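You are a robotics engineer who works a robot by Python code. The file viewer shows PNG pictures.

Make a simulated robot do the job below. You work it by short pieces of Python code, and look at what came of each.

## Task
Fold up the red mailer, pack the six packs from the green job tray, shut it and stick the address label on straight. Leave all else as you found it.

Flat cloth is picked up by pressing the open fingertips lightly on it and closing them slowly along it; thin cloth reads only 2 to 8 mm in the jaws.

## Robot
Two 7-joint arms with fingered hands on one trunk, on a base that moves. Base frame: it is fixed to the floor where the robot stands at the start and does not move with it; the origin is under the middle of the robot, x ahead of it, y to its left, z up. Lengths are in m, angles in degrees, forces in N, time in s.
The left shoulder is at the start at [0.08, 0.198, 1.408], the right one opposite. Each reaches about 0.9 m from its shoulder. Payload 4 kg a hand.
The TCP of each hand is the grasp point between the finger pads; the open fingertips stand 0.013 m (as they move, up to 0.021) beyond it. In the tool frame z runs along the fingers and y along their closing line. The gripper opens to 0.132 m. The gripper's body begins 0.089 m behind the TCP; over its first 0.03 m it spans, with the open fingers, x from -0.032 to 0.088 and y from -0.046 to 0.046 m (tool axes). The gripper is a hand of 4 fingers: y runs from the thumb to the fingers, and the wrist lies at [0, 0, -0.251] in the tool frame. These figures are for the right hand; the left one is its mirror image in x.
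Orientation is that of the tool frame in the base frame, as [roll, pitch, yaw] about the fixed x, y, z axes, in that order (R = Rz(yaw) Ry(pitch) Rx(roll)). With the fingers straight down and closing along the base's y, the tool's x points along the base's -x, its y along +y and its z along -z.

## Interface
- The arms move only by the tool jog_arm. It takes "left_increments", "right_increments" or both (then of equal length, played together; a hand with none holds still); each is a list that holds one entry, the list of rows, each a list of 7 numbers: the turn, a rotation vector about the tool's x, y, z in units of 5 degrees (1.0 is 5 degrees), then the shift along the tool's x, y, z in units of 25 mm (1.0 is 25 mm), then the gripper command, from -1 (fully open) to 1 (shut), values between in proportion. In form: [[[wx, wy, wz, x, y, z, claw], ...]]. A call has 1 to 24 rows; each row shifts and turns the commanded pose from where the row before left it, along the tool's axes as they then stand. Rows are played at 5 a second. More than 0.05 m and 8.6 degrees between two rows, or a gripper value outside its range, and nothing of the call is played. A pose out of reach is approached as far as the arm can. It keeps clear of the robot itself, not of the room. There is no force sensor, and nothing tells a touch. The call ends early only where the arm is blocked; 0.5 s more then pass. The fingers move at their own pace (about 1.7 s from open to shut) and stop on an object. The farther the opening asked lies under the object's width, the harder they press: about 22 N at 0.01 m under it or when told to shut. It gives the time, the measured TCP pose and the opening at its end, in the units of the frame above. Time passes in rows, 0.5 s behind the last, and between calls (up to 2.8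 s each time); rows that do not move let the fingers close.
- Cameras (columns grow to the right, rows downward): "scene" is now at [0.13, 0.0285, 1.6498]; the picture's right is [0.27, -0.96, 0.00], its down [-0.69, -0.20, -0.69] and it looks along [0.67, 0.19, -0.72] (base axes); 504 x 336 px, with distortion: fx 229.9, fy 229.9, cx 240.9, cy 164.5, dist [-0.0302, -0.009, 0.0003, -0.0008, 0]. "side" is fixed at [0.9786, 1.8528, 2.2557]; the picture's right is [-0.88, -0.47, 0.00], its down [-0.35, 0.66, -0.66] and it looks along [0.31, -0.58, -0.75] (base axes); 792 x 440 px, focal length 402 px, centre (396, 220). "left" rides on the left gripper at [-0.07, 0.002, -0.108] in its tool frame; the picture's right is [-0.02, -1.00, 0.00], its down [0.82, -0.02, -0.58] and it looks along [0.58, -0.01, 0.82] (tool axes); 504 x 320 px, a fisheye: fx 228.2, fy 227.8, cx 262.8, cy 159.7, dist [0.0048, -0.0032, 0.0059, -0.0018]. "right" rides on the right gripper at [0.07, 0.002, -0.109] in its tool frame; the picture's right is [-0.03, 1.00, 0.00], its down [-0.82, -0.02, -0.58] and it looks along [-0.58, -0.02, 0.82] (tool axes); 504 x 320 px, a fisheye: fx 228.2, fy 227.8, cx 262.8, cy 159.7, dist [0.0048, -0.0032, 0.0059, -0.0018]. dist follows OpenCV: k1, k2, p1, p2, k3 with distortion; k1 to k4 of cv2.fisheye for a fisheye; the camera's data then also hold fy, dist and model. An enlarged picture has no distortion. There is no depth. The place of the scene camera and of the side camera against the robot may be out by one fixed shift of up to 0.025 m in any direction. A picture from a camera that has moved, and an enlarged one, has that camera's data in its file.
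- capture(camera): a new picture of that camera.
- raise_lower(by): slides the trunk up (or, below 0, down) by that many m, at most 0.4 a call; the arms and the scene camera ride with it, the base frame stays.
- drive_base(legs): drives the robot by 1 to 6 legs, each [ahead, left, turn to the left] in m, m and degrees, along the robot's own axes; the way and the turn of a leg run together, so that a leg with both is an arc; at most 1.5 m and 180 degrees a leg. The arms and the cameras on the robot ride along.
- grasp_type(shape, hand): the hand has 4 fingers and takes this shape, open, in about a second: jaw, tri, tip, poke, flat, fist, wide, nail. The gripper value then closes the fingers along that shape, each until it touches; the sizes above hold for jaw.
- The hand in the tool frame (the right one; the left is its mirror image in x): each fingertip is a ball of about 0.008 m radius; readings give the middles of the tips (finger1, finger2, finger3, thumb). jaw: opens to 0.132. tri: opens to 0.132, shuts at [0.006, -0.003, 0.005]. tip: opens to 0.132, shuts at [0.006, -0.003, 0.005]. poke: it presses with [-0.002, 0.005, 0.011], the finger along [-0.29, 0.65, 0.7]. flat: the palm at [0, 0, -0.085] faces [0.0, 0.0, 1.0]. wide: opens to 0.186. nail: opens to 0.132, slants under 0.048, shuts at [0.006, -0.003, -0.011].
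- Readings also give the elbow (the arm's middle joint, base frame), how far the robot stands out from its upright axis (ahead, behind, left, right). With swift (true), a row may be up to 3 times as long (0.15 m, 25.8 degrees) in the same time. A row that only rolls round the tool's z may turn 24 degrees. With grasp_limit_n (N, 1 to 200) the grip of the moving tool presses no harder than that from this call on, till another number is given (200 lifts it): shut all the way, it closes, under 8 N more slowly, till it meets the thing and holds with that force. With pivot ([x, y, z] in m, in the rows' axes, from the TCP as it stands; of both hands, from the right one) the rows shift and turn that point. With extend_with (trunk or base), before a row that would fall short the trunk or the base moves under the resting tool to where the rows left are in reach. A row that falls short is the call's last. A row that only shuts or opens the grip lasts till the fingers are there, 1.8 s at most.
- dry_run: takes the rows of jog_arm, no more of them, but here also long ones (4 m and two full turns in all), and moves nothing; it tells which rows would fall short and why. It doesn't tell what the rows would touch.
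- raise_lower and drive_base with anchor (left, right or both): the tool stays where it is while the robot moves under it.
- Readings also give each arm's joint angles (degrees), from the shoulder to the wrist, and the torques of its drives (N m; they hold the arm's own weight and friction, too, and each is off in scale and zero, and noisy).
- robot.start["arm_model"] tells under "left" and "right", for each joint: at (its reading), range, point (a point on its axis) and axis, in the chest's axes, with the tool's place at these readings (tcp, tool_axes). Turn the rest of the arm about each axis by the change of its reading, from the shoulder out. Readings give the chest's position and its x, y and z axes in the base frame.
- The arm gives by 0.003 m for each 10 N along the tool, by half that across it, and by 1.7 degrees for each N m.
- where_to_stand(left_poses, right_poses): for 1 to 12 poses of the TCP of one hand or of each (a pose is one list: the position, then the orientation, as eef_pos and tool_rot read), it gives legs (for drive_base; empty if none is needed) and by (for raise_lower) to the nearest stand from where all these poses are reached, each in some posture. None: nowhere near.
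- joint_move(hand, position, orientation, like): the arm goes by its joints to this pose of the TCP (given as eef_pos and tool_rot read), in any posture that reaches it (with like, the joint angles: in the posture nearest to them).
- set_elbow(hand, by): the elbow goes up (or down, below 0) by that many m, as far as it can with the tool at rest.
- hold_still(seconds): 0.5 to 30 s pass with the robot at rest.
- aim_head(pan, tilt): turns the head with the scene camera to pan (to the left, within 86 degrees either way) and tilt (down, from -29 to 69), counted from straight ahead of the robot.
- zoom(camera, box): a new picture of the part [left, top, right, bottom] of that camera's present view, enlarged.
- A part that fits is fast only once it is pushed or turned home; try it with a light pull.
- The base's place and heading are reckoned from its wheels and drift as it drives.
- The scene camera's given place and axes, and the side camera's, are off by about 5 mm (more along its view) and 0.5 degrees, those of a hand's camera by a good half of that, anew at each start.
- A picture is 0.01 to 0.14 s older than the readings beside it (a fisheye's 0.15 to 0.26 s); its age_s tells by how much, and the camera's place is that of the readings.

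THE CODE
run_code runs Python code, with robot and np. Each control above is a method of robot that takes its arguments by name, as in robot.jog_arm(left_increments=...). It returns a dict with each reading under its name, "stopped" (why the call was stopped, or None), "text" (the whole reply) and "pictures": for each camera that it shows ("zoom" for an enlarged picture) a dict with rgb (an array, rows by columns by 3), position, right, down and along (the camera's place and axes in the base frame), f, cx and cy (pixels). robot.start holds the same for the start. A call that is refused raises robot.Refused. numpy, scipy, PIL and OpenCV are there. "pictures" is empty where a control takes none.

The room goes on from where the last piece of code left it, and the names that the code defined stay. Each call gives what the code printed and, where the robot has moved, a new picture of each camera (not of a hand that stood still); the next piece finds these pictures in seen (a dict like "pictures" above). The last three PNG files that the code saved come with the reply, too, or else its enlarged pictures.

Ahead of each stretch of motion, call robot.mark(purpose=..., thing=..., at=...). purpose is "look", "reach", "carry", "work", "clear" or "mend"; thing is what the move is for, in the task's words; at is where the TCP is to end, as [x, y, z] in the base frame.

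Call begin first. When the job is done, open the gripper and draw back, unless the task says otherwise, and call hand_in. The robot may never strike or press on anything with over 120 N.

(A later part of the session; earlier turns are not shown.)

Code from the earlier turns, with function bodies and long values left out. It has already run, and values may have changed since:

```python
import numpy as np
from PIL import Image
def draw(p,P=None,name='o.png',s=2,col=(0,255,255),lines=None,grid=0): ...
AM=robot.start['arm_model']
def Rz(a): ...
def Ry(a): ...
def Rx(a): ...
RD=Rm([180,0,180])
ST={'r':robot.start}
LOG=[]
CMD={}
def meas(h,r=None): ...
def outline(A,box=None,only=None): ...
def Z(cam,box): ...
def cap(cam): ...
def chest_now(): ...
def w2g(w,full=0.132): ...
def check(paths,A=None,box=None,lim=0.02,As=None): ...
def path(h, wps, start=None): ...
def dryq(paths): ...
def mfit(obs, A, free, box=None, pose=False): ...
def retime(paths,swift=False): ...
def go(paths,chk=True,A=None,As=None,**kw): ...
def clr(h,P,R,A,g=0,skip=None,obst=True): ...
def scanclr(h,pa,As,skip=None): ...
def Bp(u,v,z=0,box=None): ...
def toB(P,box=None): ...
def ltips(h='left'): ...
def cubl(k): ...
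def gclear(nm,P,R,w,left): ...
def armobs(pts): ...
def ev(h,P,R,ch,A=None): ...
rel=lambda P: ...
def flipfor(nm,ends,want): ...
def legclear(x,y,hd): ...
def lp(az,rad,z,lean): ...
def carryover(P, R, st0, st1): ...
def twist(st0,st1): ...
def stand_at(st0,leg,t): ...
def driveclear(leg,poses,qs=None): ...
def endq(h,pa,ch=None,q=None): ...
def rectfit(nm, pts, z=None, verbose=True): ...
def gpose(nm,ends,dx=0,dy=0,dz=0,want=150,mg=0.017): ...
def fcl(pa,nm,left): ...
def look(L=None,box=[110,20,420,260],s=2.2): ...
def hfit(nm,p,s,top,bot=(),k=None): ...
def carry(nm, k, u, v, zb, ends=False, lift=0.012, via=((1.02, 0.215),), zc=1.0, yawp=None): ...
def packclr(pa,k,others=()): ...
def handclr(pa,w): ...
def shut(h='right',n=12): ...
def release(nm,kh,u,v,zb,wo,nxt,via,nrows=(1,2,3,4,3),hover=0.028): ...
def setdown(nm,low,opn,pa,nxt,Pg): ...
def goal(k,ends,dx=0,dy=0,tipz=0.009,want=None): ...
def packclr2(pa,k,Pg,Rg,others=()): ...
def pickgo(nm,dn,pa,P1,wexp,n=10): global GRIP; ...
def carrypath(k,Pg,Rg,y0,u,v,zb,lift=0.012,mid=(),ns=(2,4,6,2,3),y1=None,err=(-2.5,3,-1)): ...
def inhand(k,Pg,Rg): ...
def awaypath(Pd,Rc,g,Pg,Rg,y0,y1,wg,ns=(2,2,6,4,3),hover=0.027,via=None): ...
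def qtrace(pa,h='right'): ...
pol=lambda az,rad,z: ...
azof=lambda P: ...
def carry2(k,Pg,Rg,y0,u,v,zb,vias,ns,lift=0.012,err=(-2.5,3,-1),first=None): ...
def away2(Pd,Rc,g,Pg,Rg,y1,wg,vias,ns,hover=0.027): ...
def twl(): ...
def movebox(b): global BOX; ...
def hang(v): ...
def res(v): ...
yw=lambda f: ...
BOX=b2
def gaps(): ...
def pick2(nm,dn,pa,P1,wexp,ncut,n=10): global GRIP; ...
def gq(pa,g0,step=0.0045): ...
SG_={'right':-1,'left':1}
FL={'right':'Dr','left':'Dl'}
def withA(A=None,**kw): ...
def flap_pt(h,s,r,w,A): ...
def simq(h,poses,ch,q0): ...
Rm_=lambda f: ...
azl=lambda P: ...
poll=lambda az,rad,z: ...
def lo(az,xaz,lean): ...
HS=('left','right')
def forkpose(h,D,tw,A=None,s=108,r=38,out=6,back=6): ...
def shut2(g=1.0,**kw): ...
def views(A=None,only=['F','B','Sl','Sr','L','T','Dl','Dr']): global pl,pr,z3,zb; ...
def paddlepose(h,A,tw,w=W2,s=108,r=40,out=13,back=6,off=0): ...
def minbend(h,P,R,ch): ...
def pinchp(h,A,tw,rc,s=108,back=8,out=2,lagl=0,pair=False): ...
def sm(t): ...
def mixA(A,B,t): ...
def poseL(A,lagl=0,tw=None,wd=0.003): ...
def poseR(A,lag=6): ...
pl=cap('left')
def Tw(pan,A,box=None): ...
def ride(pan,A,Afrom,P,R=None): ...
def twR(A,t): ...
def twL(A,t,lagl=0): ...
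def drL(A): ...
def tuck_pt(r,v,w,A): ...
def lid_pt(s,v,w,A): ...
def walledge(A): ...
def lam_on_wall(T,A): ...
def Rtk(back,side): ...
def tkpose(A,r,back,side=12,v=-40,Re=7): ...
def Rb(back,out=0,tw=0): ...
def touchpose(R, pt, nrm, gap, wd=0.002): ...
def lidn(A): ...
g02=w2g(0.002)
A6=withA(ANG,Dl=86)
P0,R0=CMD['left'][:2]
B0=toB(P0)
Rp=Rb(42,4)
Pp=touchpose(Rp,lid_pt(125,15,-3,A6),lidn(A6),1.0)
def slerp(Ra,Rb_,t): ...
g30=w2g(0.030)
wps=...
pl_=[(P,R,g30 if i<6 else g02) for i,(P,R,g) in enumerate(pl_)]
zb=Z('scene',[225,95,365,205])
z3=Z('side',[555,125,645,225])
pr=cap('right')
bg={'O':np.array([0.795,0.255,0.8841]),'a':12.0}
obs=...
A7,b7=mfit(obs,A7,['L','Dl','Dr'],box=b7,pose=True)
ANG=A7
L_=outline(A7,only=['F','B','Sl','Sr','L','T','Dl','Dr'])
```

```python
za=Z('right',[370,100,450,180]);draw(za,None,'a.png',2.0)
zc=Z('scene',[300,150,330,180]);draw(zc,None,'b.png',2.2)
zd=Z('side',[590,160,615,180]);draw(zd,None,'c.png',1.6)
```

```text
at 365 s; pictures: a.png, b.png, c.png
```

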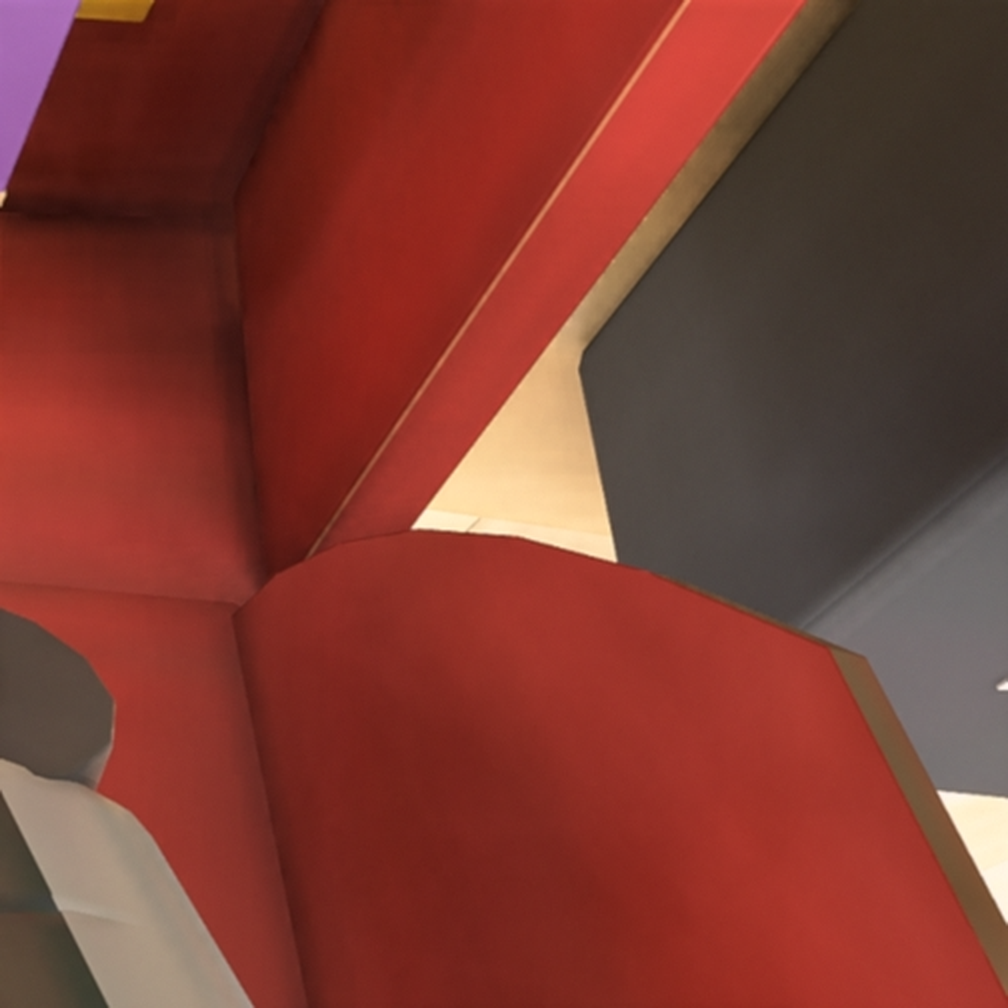

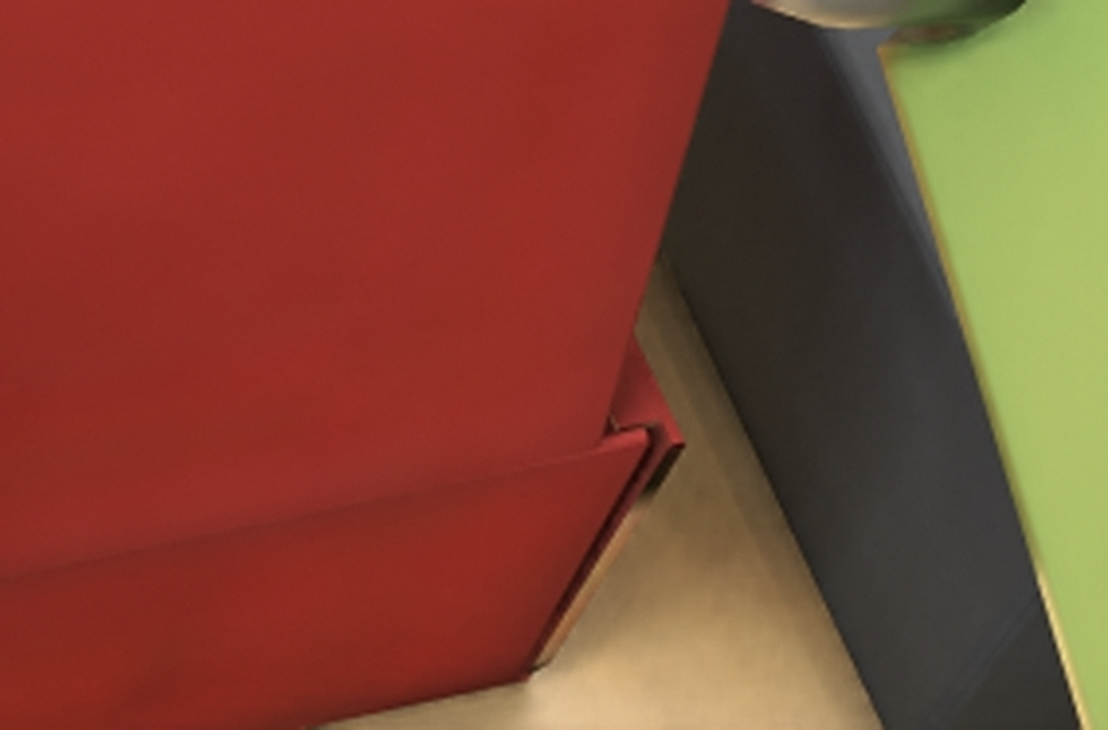

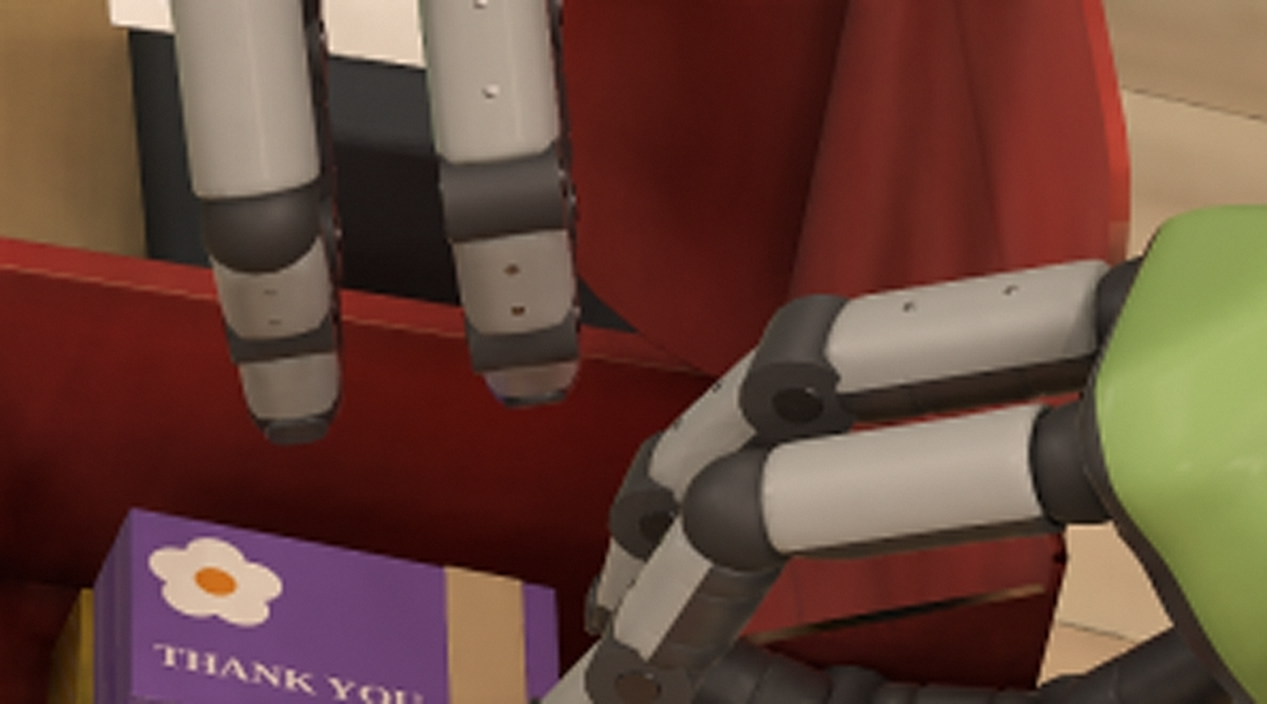

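```python
obs2=[o for o in obs if not(o[2]=='Dr' and o[3]==(-300,-110) and o[0] is pr)]+[(z3,1.9,'L',(-308,110),(912,452))]
A7,b7=mfit(obs2,A7,['L','Dl','Dr'],box=b7,pose=True)
movebox(b7);ANG=withA(A7,lam=14);print(b7,A7['L'])
ch=chest_now()
for h in HS:print(h,'shoulder',np.round(toB(ch[0]+ch[1]@np.array(AM[h]['point'][1]))))
def Rh(h,back,out,tw): sg=SG_[h];return Rz(BOX['a'])@Rz(-sg*tw)@Ry(-back)@Rx(-sg*out)@Rz(90)@RD
def sidep(h,A,R,s=102,r=47,off=0):
    sg=SG_[h];return Bp(*flap_pt(h,s,r,-2-7.5-off,A))-R@np.array([0.018*sg,0,0.005])
Rl=CMD['left'][1];print(np.round(Rz(-BOX['a'])@Rl,2),np.round(Rh('left',42,4,16),2))
qs={h:np.array(ST['r'][h+'_joint angles']) for h in HS}
for h in HS:
  for back,out,tw in ((42,4,16),(30,12,12),(20,18,5),(15,25,20),(20,40,60),(30,45,90)):
    R=Rh(h,back,out,tw);o=[]
    for lam,D in((14,75),(14,95),(32,95),(50,95)):
        A_=withA(ANG,lam=lam,D=D);P=sidep(h,A_,R);c=clr(h,P,R,A_,g02,skip=[FL[h]]);k=min(c,key=c.get);c2={k_:v for k_,v in c.items() if k_!=FL[h]};k2=min(c2,key=c2.get)
        q=simq(h,[(P,R)],ch,qs[h])[0]
        o.append('%s%.0f %s%.0f e%d'%(FL[h],c[FL[h]],k2,c2[k2],q[1]+q[2]))
    print(h,back,out,tw,o,q[0])
```

```text
[ 0.2  2.2 -0.2] {'L': 16.4, 'Dl': 93.7, 'Dr': 71.0} [-0.2 -0.7  0.2 -0.8 -1.6 -1.2 -0.7 -1.9 -3.1  0.4  0.2  2.5 -0.5  0.1 -0.1  0.2 -1.1  1.9 -1.3  3.4 -2.7  3.6  0.6  1.3 -0.1  0.8 -1.3 -4.1]
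{'O': array([0.8069, 0.2647, 0.8841]), 'a': 14.687107223230441} 16.447705134967347
left shoulder [-382.  418.  546.]
right shoulder [-472.   34.  546.]
[[-0.32 -0.71  0.62]
 [-0.94  0.21 -0.25]
 [ 0.05 -0.67 -0.74]] [[-0.07 -0.74  0.67]
 [-1.    0.02 -0.09]
 [ 0.05 -0.67 -0.74]]
left 42 4 16 ['Dl-1 L22 e0', 'Dl-1 L9 e0', 'Dl-2 L2 e0', 'Dl-2 L-3 e0'] [-28, -14, 29, 93, 9, -81, -133]
left 30 12 12 ['Dl-1 L24 e0', 'Dl0 L10 e0', 'Dl-0 L10 e0', 'Dl-1 L3 e0'] [-22, -11, 34, 87, 28, -94, -132]
left 20 18 5 ['Dl-0 L23 e0', 'Dl2 L9 e0', 'Dl1 L8 e0', 'Dl1 L9 e0'] [-18, -8, 37, 81, 40, -103, -124]
left 15 25 20 ['Dl-3 L32 e0', 'Dl0 L22 e0', 'Dl-0 L21 e0', 'Dl-1 Sl17 e0'] [-10, 0, 37, 71, 60, -110, -141]
left 20 40 60 ['Dl-9 L39 e0', 'Dl-6 L36 e0', 'Dl-6 Sl28 e0', 'Dl-7 Sl-0 e14'] [-4, 43, -10, 60, 93, -136, -171]
left 30 45 90 ['Dl-9 L34 e24', 'Dl-10 L37 e37', 'Dl-10 Il26 e58', 'Dl-10 Rl-4 e84'] [-6, 59, -22, 51, 120, -163, -171]
right 42 4 16 ['Dr-1 L22 e28', 'Dr-1 L9 e28', 'Dr-2 L2 e33', 'Dr-2 L-3 e40'] [16, 16, 0, 102, 163, 115, -77]
right 30 12 12 ['Dr-1 L24 e0', 'Dr0 L10 e0', 'Dr-0 L10 e4', 'Dr-1 L3 e19'] [17, 26, -6, 94, 163, 123, -81]
right 20 18 5 ['Dr-0 L23 e0', 'Dr2 L9 e0', 'Dr1 L8 e0', 'Dr1 L9 e0'] [17, 33, -9, 84, 162, 126, -77]
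right 15 25 20 ['Dr-3 L32 e0', 'Dr0 L22 e0', 'Dr-0 L21 e0', 'Dr-1 Sr17 e0'] [17, 39, 11, 44, 160, 130, -97]
right 20 40 60 ['Dr-9 L39 e35', 'Dr-6 L36 e31', 'Dr-6 Sr28 e53', 'Dr-7 Sr-0 e72'] [12, 62, -6, 24, 150, 143, -139]
right 30 45 90 ['Dr-9 L34 e106', 'Dr-10 L37 e90', 'Dr-10 Ir26 e72', 'Dr-10 Rr-4 e109'] [5, 72, -5, 3, 134, 139, -171]
at 365 s; pictures: none, as the robot has not moved
```

```python
A8=withA(ANG,Dl=73,Dr=71)
RLd=Rh('left',22,18,8);RRd=Rh('right',14,21,12)
PLd=sidep('left',A8,RLd,off=4);PRd=sidep('right',A8,RRd,off=4)
P0r,R0r=CMD['right'][:2];P0l,R0l=CMD['left'][:2];Bl=toB(P0l);print(toB(P0r),Bl,toB(PLd),toB(PRd))
pr_=path('right',[(Bp(42,-30,164),slerp(R0r,RRd,0.08),g02,3),(Bp(46,-118,168),slerp(R0r,RRd,0.35),g02,3),(Bp(22,-168,168),slerp(R0r,RRd,0.75),g02,3),(PRd,RRd,g02,4)])
pl_=path('left',[(Bp(*(Bl+[-2,24,0])),slerp(R0l,RLd,0.3),g02,5),(PLd,RLd,g02,8)])
As=[withA(A8,Dl=d) for d in (90,85,80,75,73)]
scanclr('right',pr_,As);scanclr('left',pl_,As)
pa={'left':pl_,'right':pr_};check(pa,As=As);print(dryq(retime(pa)))
```

```text
[ 27.5539   2.2363 160.1684] [  9.6711 130.146  197.5098] [-15.2737 154.1357 160.6748] [ -14.7768 -155.2209  159.9164]
0:T58 1:T61 2:Dr53 3:Dr35 4:Dr20 5:Dr9 6:Dr5 7:Dr12 8:Dr13 9:Dr9 10:Dr4 11:Dr0 12:Dr-1
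0:Dl2 1:Dl4 2:Dl4 3:Dl4 4:Dl4 5:Dl4 6:Dl4 7:Dl5 8:Dl3 9:Dl0 10:Dl0 11:Dl0 12:Dl-0
13 rows; right/tip/Dr -1@12, left/tip/Dl -0@12, right/fing/Dr 4@12, left/fing/Dl 6@12 {'left': array([ -18.,  -19.,   47.,   93.,   46., -115., -120.]), 'right': array([  21.,   26.,   18.,   70.,  136.,  161., -108.])}
every row is in reach
at 365 s; pictures: scene, side
```

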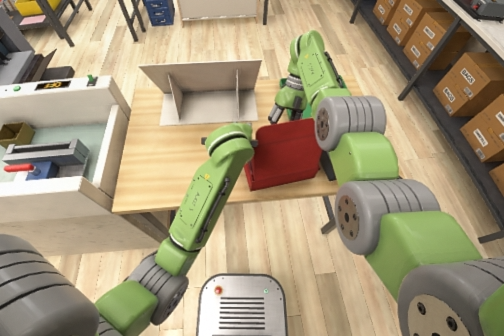

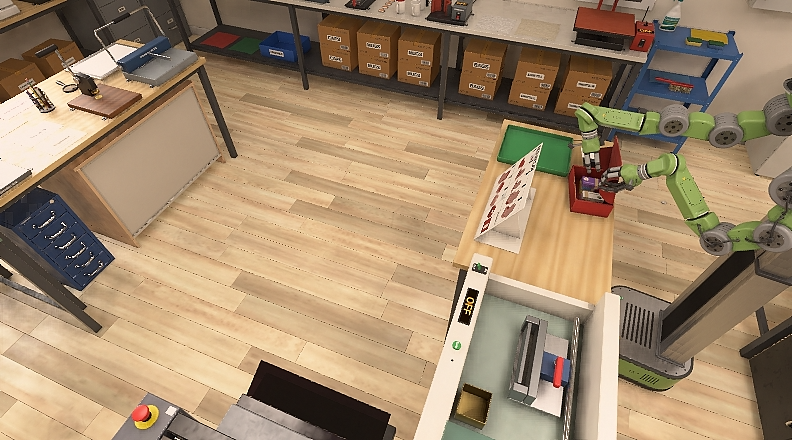

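```python
PLd=sidep('left',A8,RLd,off=10);PRd=sidep('right',A8,RRd,off=10)
pr_=path('right',[(Bp(48,-30,164),slerp(R0r,RRd,0.08),g02,3),(Bp(58,-120,166),slerp(R0r,RRd,0.35),g02,3),(Bp(30,-176,166),slerp(R0r,RRd,0.75),g02,3),(PRd,RRd,g02,4)])
pl_=path('left',[(Bp(*(Bl+[-2,30,0])),slerp(R0l,RLd,0.3),g02,5),(PLd,RLd,g02,8)])
scanclr('right',pr_,As);scanclr('left',pl_,As)
pa={'left':pl_,'right':pr_}
robot.mark(purpose='mend',thing='dust flaps of the red mailer',at=PRd.tolist())
r=go(pa,As=As)
def views2(A=None,only=['F','B','Sl','Sr','L','T','Dl','Dr']):
    global zb,z3,pl,pr
    L=outline(A or ANG,only=only);zb=Z('scene',[215,90,375,205]);draw(zb,None,'a.png',2.2,lines=L);z3=Z('side',[555,125,645,225]);draw(z3,None,'b.png',1.7,lines=L)
    pl=cap('left');pr=cap('right');i1=draw(pl,None,'c.png',1.7,lines=L);i2=draw(pr,None,'c.png',1.7,lines=L);im=Image.new('RGB',(i1.width*2,i1.height));im.paste(i1,(0,0));im.paste(i2,(i1.width,0));im.save('c.png')
views2(A8);print(ltips('left'),ltips('right'))
```

```text
0:T60 1:Dr65 2:Dr56 3:Dr40 4:Dr28 5:Dr21 6:Dr17 7:Dr22 8:Dr24 9:Dr19 10:Dr12 11:Dr6 12:Dr5
0:Dl3 1:Dl7 2:Dl9 3:Dl9 4:Dl9 5:Dl10 6:Dl10 7:Dl11 8:Dl8 9:Dl6 10:Dl6 11:Dl6 12:Dl6
13 rows; right/IK -4@3, left/tip/Dl 3@0, right/tip/Dr 5@12 {'left': array([ -17.,  -20.,   47.,   93.,   47., -115., -120.]), 'right': array([  22.,   25.,   20.,   67.,  137.,  160., -109.])}
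right hand would fall short: row 4, 5 (row 4: the arm is stretched; short by 0.013 m and 3.0 degrees; another posture of the arm reaches the last pose; with extend_with t
[[ 15.6 147.1 188.1]
 [ -0.8 115.1 192.2]
 [  7.7 111.6 199.6]
 [ 22.6 145.  197.1]] [[ 39.8   1.  151.3]
 [  5.7  -2.8 161.5]
 [ 10.8   5.7 171.1]
 [ 41.7  10.5 151.1]]
at 365 s; pictures: scene, side, a.png, b.png, c.png
```

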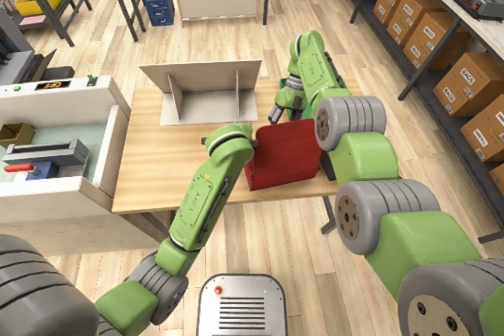

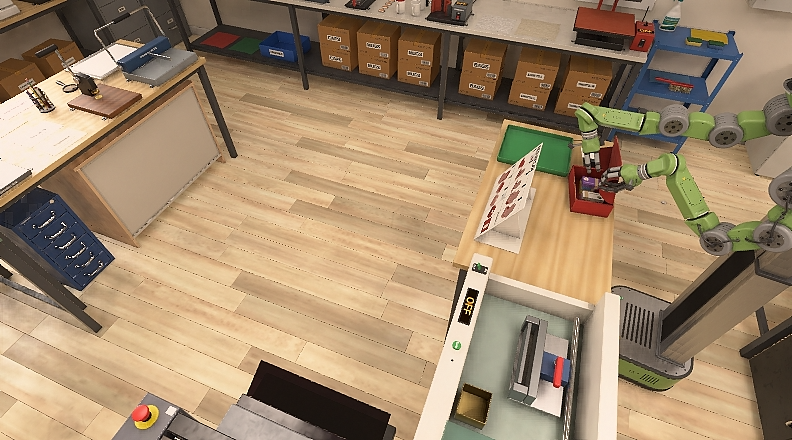

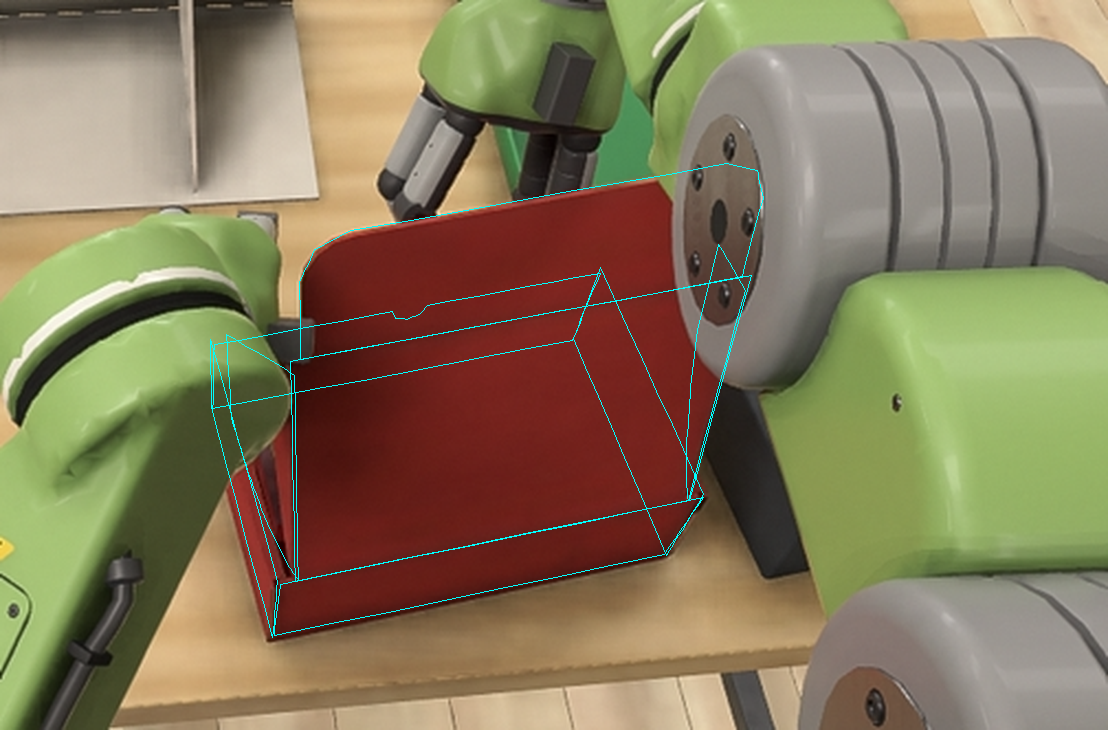

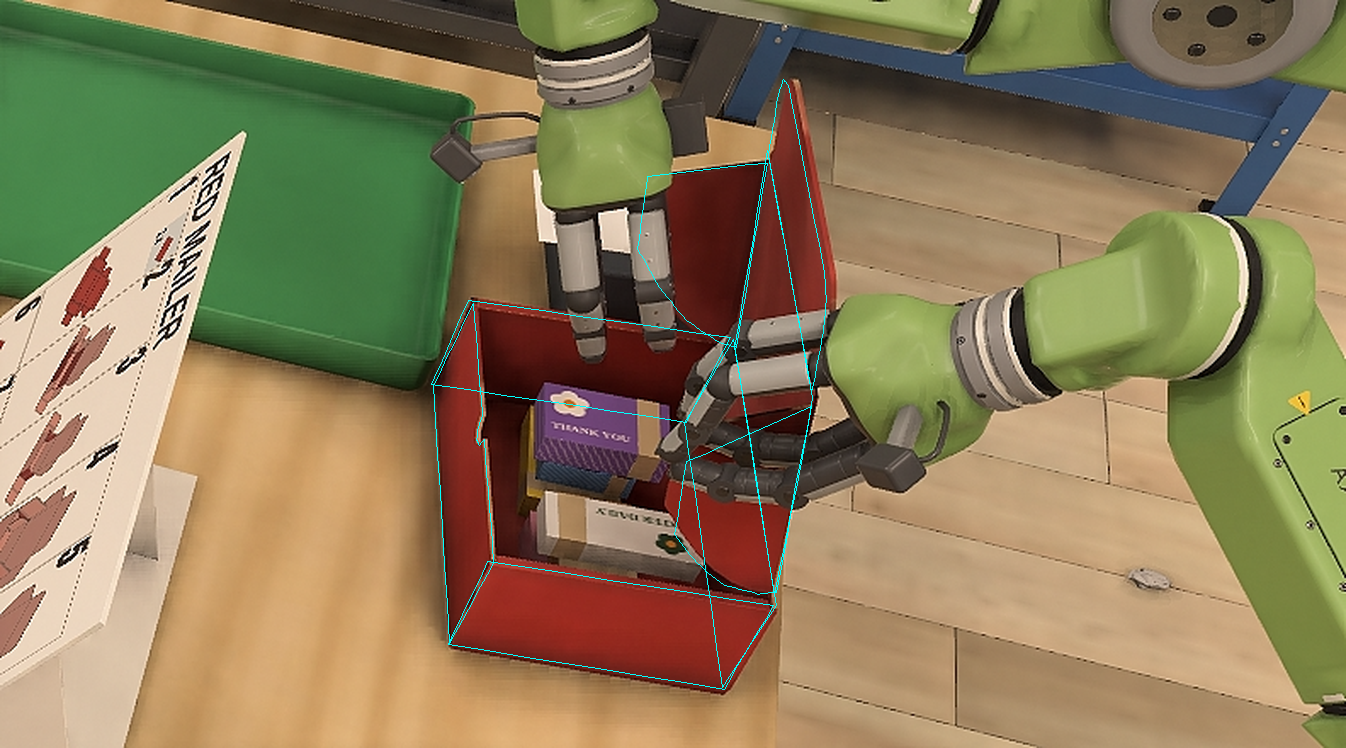

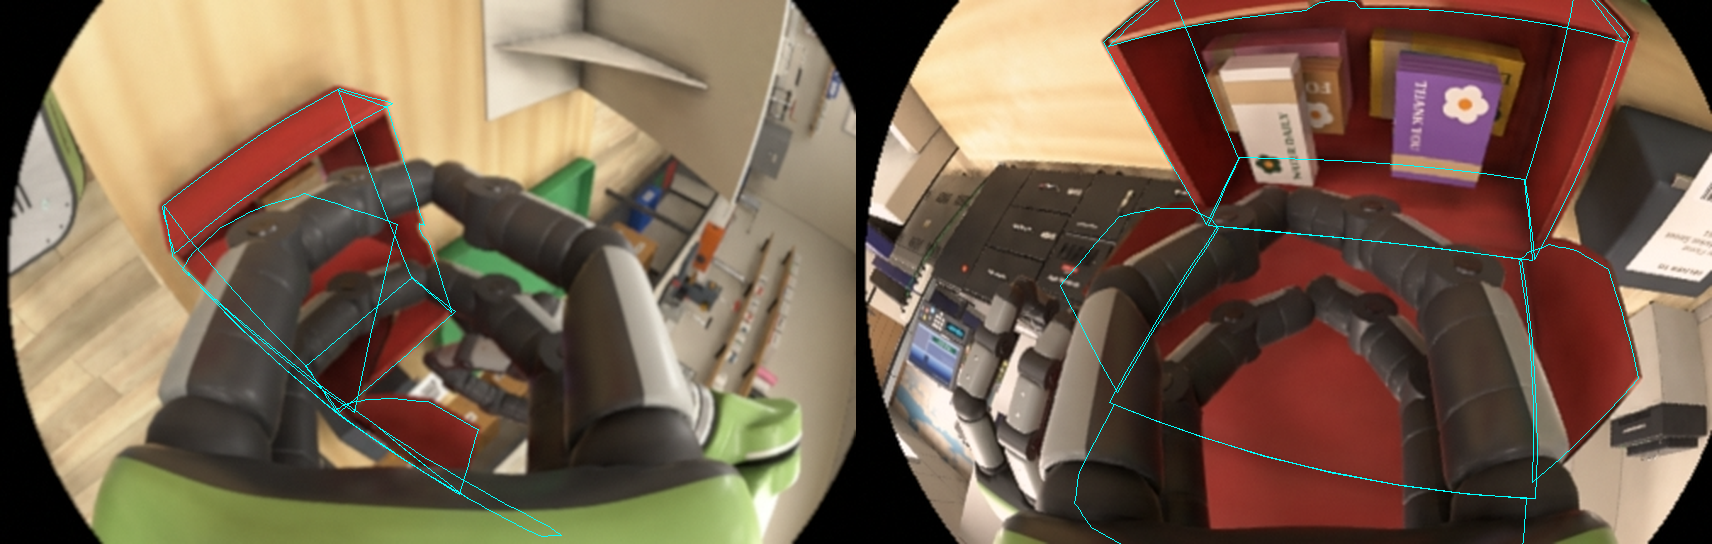

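```python
pr_=path('right',[(Bp(48,-30,164),slerp(R0r,RRd,0.22),g02,3),(Bp(56,-120,166),slerp(R0r,RRd,0.5),g02,3),(Bp(30,-176,166),slerp(R0r,RRd,0.8),g02,3),(PRd,RRd,g02,4)])
scanclr('right',pr_,As)
pa={'left':pl_,'right':pr_}
r=go(pa,As=As)
if r: views2(A8);print(ltips('left'),ltips('right'))
```

```text
0:T58 1:T61 2:Dr54 3:Dr37 4:Dr23 5:Dr16 6:Dr15 7:Dr21 8:Dr24 9:Dr20 10:Dr12 11:Dr6 12:Dr5
13 rows; left/tip/Dl 3@0, right/tip/Dr 5@12 {'left': array([ -17.,  -20.,   47.,   93.,   47., -115., -120.]), 'right': array([  22.,   22.,   27.,   62.,  140.,  156., -106.])}
left B [-17.4 159.1 161. ] err [-0.5 -0.7 -0.1] [ 0.1 -0.  -0.1] w 0.0002 q [-17.5, -20.1, 48.0, 93.3, 46.8, -115.4, -119.9] elb [-338.  392.  257.]
right B [ -19.4 -161.9  162. ] err [-2.7 -1.1  1.6] [ 0.2 -0.2  0. ] w 0.0 q [22.3, 20.5, 30.6, 60.8, 139.9, 156.4, -106.3] elb [-301.  -85.  309.]
[[-16.  174.6 148.5]
 [-26.7 141.3 160.6]
 [-17.4 140.4 163.7]
 [ -8.3 173.1 153.9]] [[ -16.  -177.1  150.4]
 [ -26.6 -143.8  163.1]
 [ -18.  -142.4  165. ]
 [  -8.5 -174.7  152.4]]
at 373 s; pictures: scene, right, left, side, a.png, b.png, c.png
```

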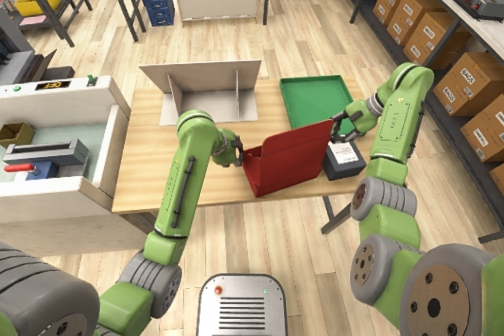

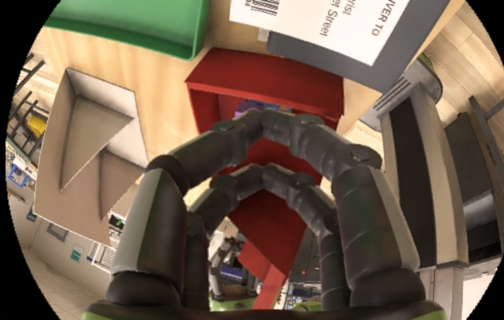

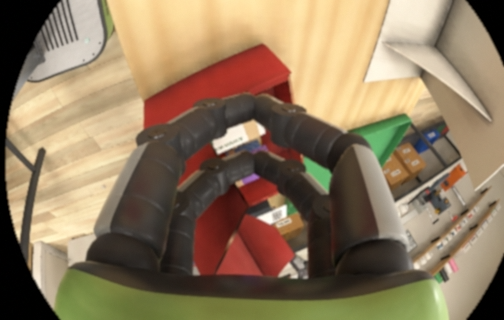

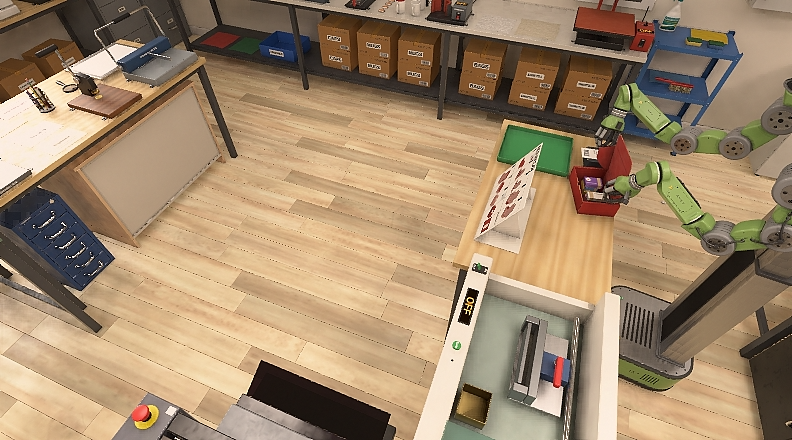

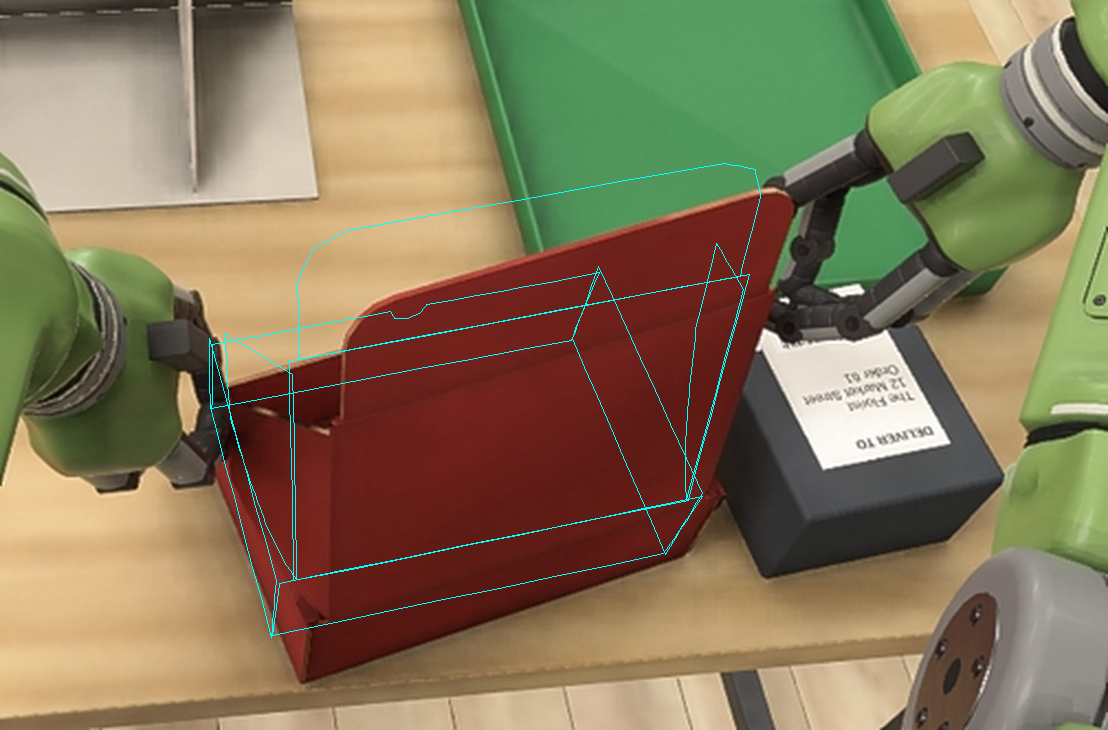

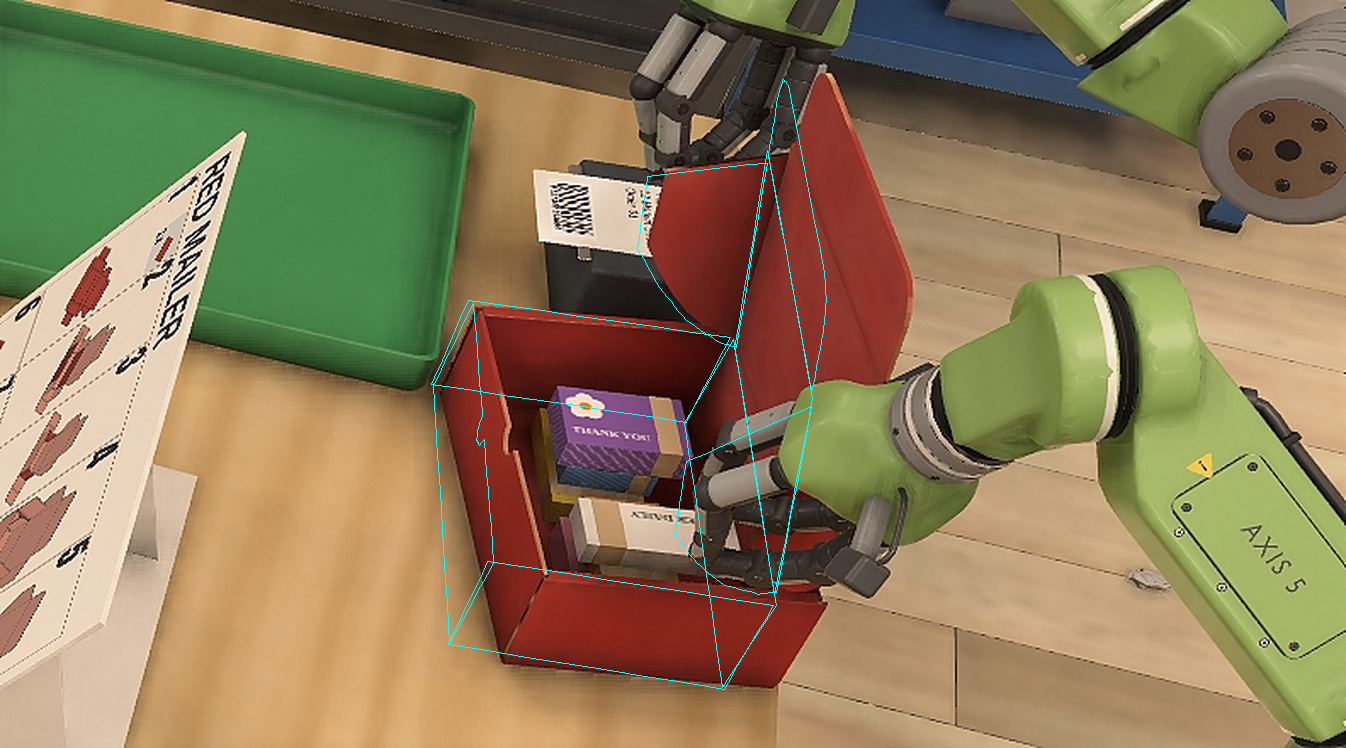

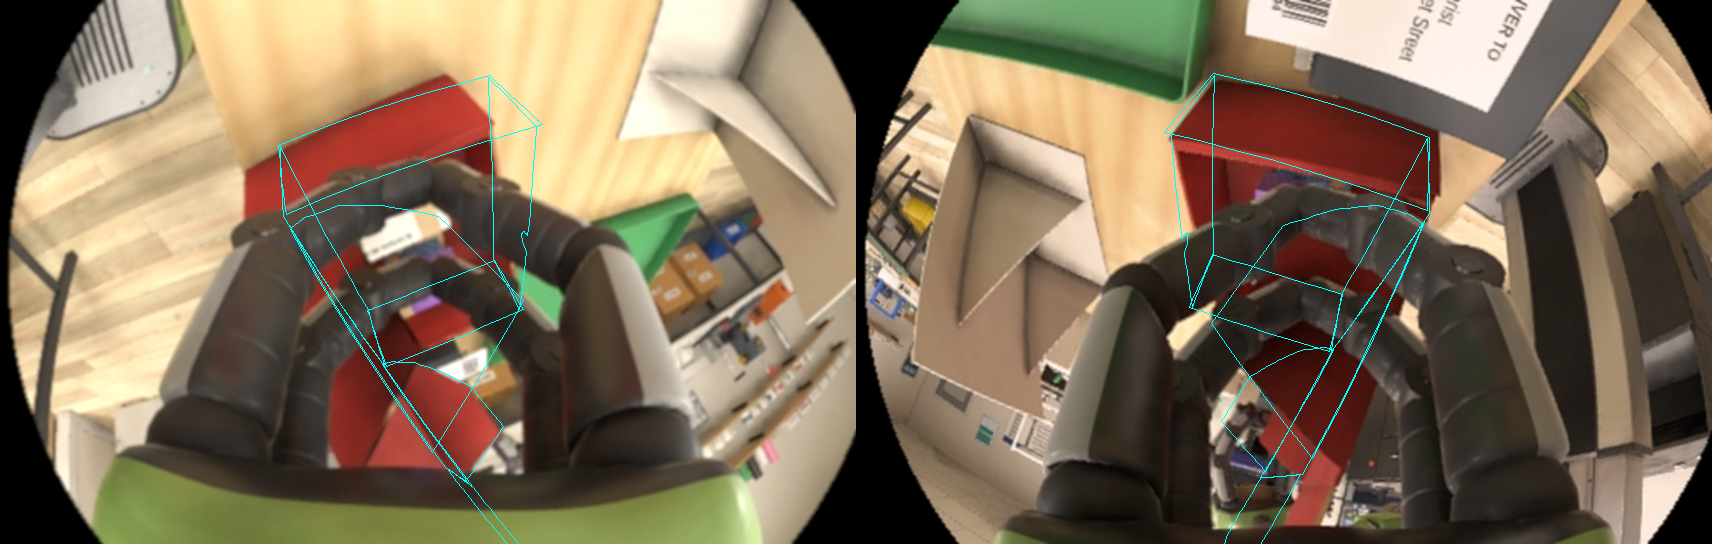

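```python
bg={'O':np.array([0.79,0.25,0.8841]),'a':22.0}
obs=[(zb,2.2,'base',(-80,120.5),(305,682)),(zb,2.2,'base',(-80,-120.5),(683,555)),(zb,2.2,'L',(-308,110),(331,424)),(zb,2.2,'L',(-308,-110),(774,291)),(zb,2.2,'Dl',(-153.5-124.5,174.5),(229,399)),
(z3,1.7,'base',(80,120.5),(503,662)),(z3,1.7,'base',(-80,120.5),(778,686)),(z3,1.7,'F',(153.5,-117.5),(480,307)),(z3,1.7,'F',(153.5,117.5),(546,572)),
(z3,1.7,'Dr',(-153.5-124.5,-174.5),(665,172)),(z3,1.7,'Dr',(-153.5-67.5,-174.5),(647,240)),
(pl,1.7,'base',(80,120.5),(447,75)),(pl,1.7,'base',(-80,120.5),(246,170)),(pr,1.7,'base',(80,-120.5),(1215-856,80)),(pr,1.7,'base',(-80,-120.5),(1440-856,135))]
A9,b9=mfit(obs,withA(ANG,lam=9,Dl=55,Dr=68),['L','Dl','Dr'],box=bg,pose=True)
A9,b9=mfit(obs,A9,['L','Dl','Dr'],box=b9,pose=True)
movebox(b9);ANG=A9;print(b9)
views2(A9);print(ltips('left'),ltips('right'))
for h in HS:print(h,{k:round(v) for k,v in clr(h,*meas(h),A9,g02).items() if v<40})
print([np.round(Bp(u,v,0),3) for u,v in((-83,123),(-83,-123),(83,123),(83,-123))])
```

```text
[ 4.   8.  -0.9] {'L': 13.5, 'Dl': 64.5, 'Dr': 70.4} [-1.5 -0.1  1.   0.6 -0.6 -0.   0.1  0.1  0.2  0.3 -0.7  0.2 -1.9 -0.5  0.4  3.   0.8  2.2 -0.7 -1.2  1.1  1.3  1.7  1.2  0.5  2.1  2.4  2.2 -0.4
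 -4.4]
[0. 0. 0.] {'L': 13.5, 'Dl': 64.5, 'Dr': 70.4} [-1.5 -0.1  1.   0.6 -0.6 -0.   0.1  0.1  0.2  0.3 -0.7  0.2 -1.9 -0.5  0.4  3.   0.8  2.2 -0.7 -1.2  1.1  1.3  1.7  1.2  0.5  2.1  2.4  2.2 -0.4
 -4.4]
{'O': array([0.7908, 0.2589, 0.8841]), 'a': 21.085864000059892}
[[ 20.7 174.8 148.5]
 [  6.4 143.  160.6]
 [ 15.5 141.  163.7]
 [ 28.2 172.5 153.9]] [[ -18.5 -174.7  150.4]
 [ -25.3 -140.4  163.1]
 [ -16.6 -140.   165. ]
 [ -10.8 -173.1  152.4]]
left {'Dl': 2}
right {'L': 33, 'Dr': 2}
[array([0.669, 0.344, 0.884]), array([0.758, 0.114, 0.884]), array([0.824, 0.404, 0.884]), array([0.912, 0.174, 0.884])]
at 378 s; pictures: a.png, b.png, c.png
```

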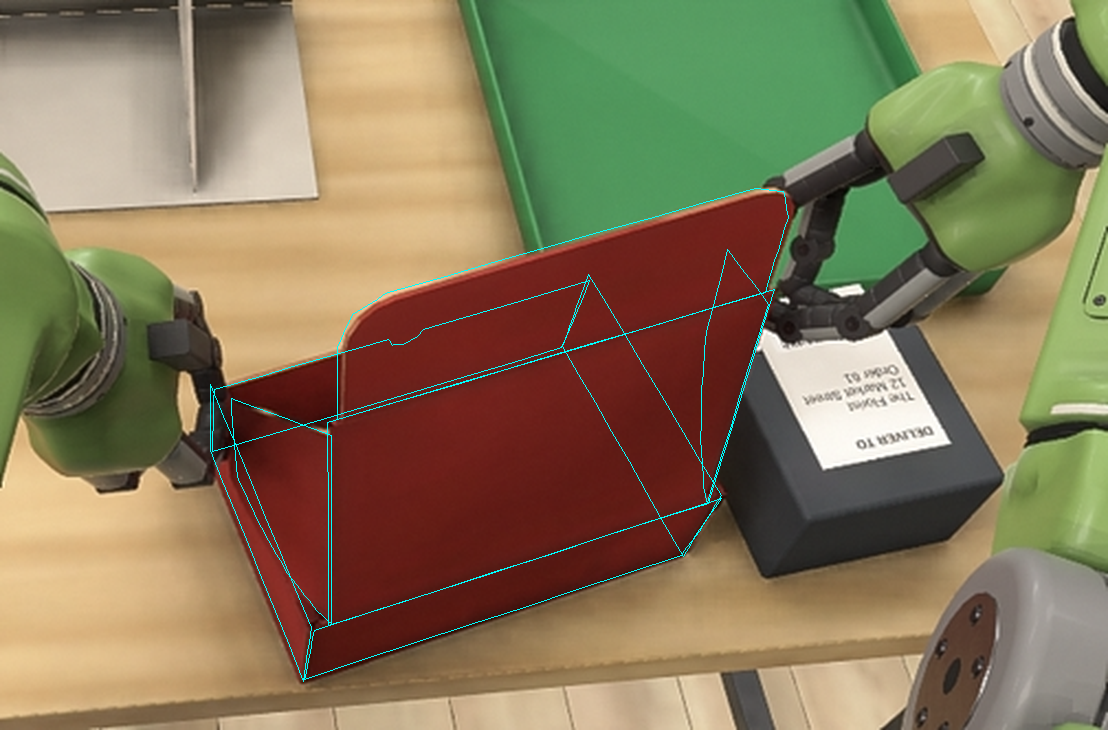

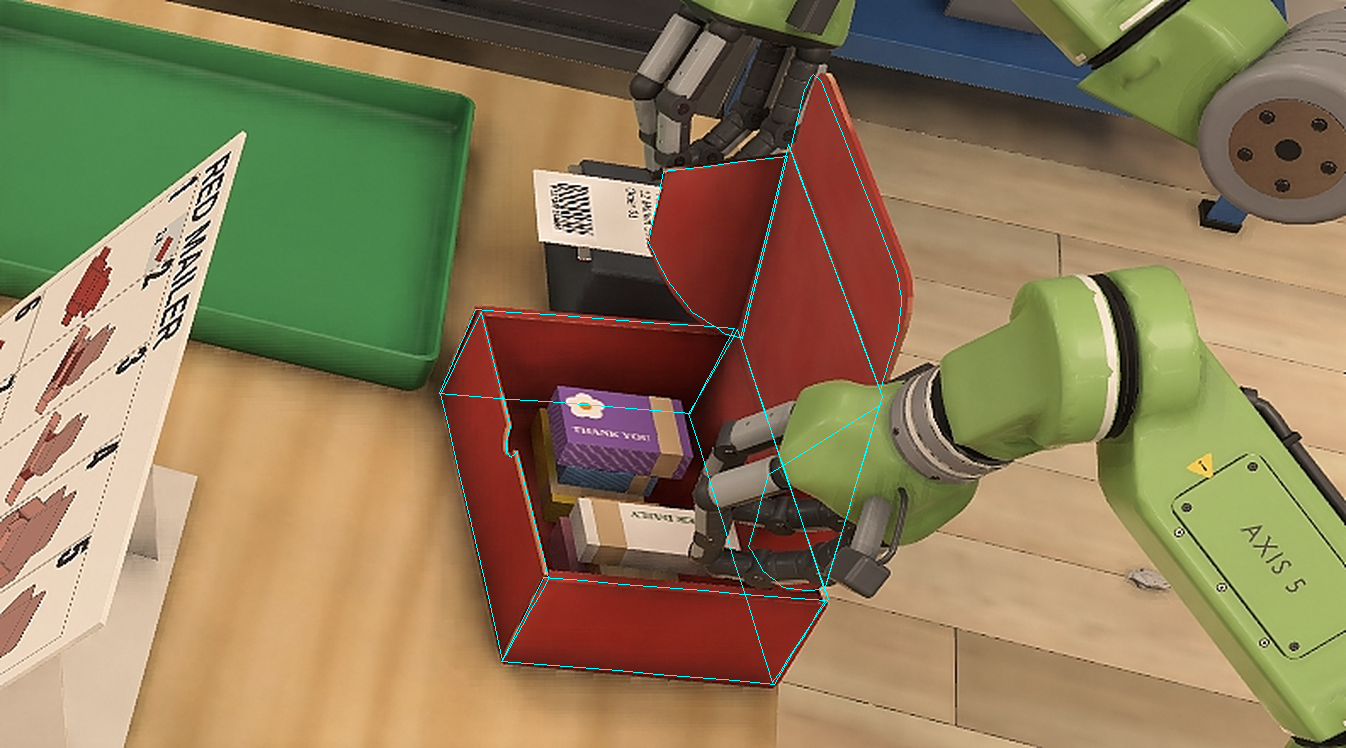

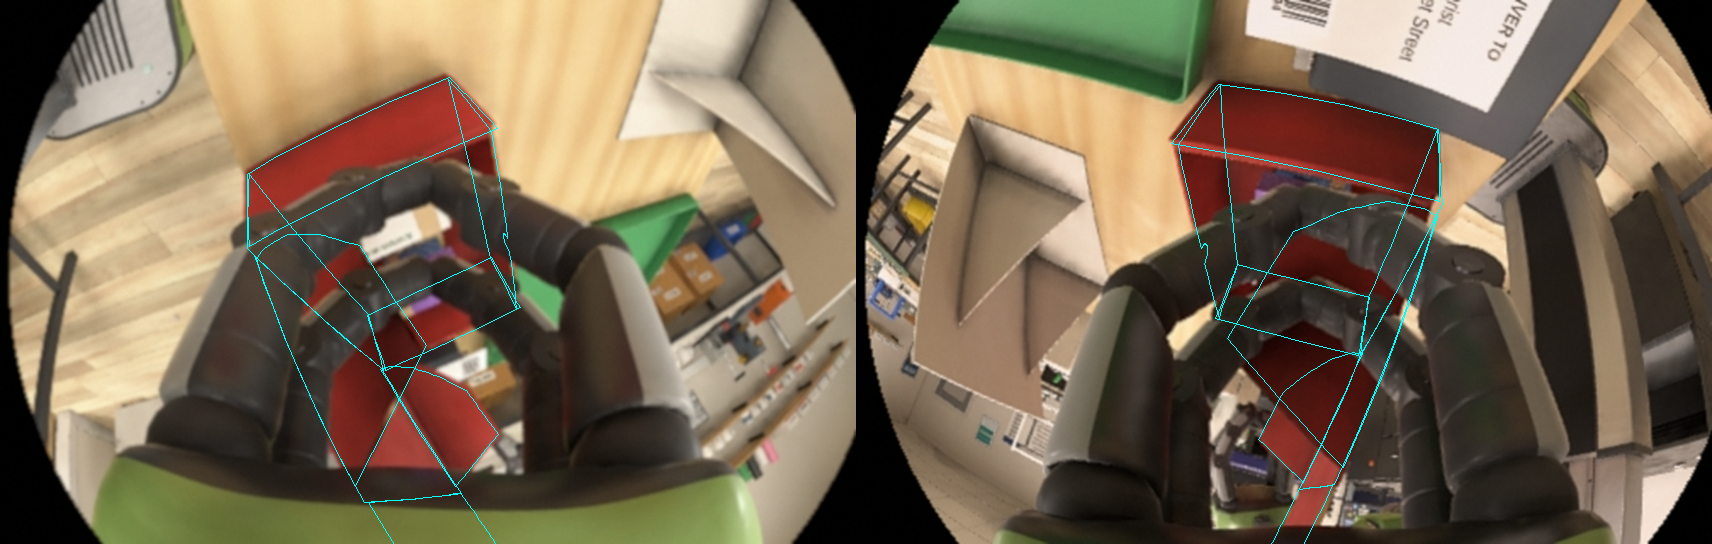

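```python
za=Z('scene',[245,170,275,200]);draw(za,None,'a.png',2.2)
zc=Z('left',[180,120,300,240]);draw(zc,None,'b.png',2.0)
zd=Z('side',[590,150,620,178]);draw(zd,None,'c.png',1.6)
```

```text
at 382 s; pictures: a.png, b.png, c.png
```

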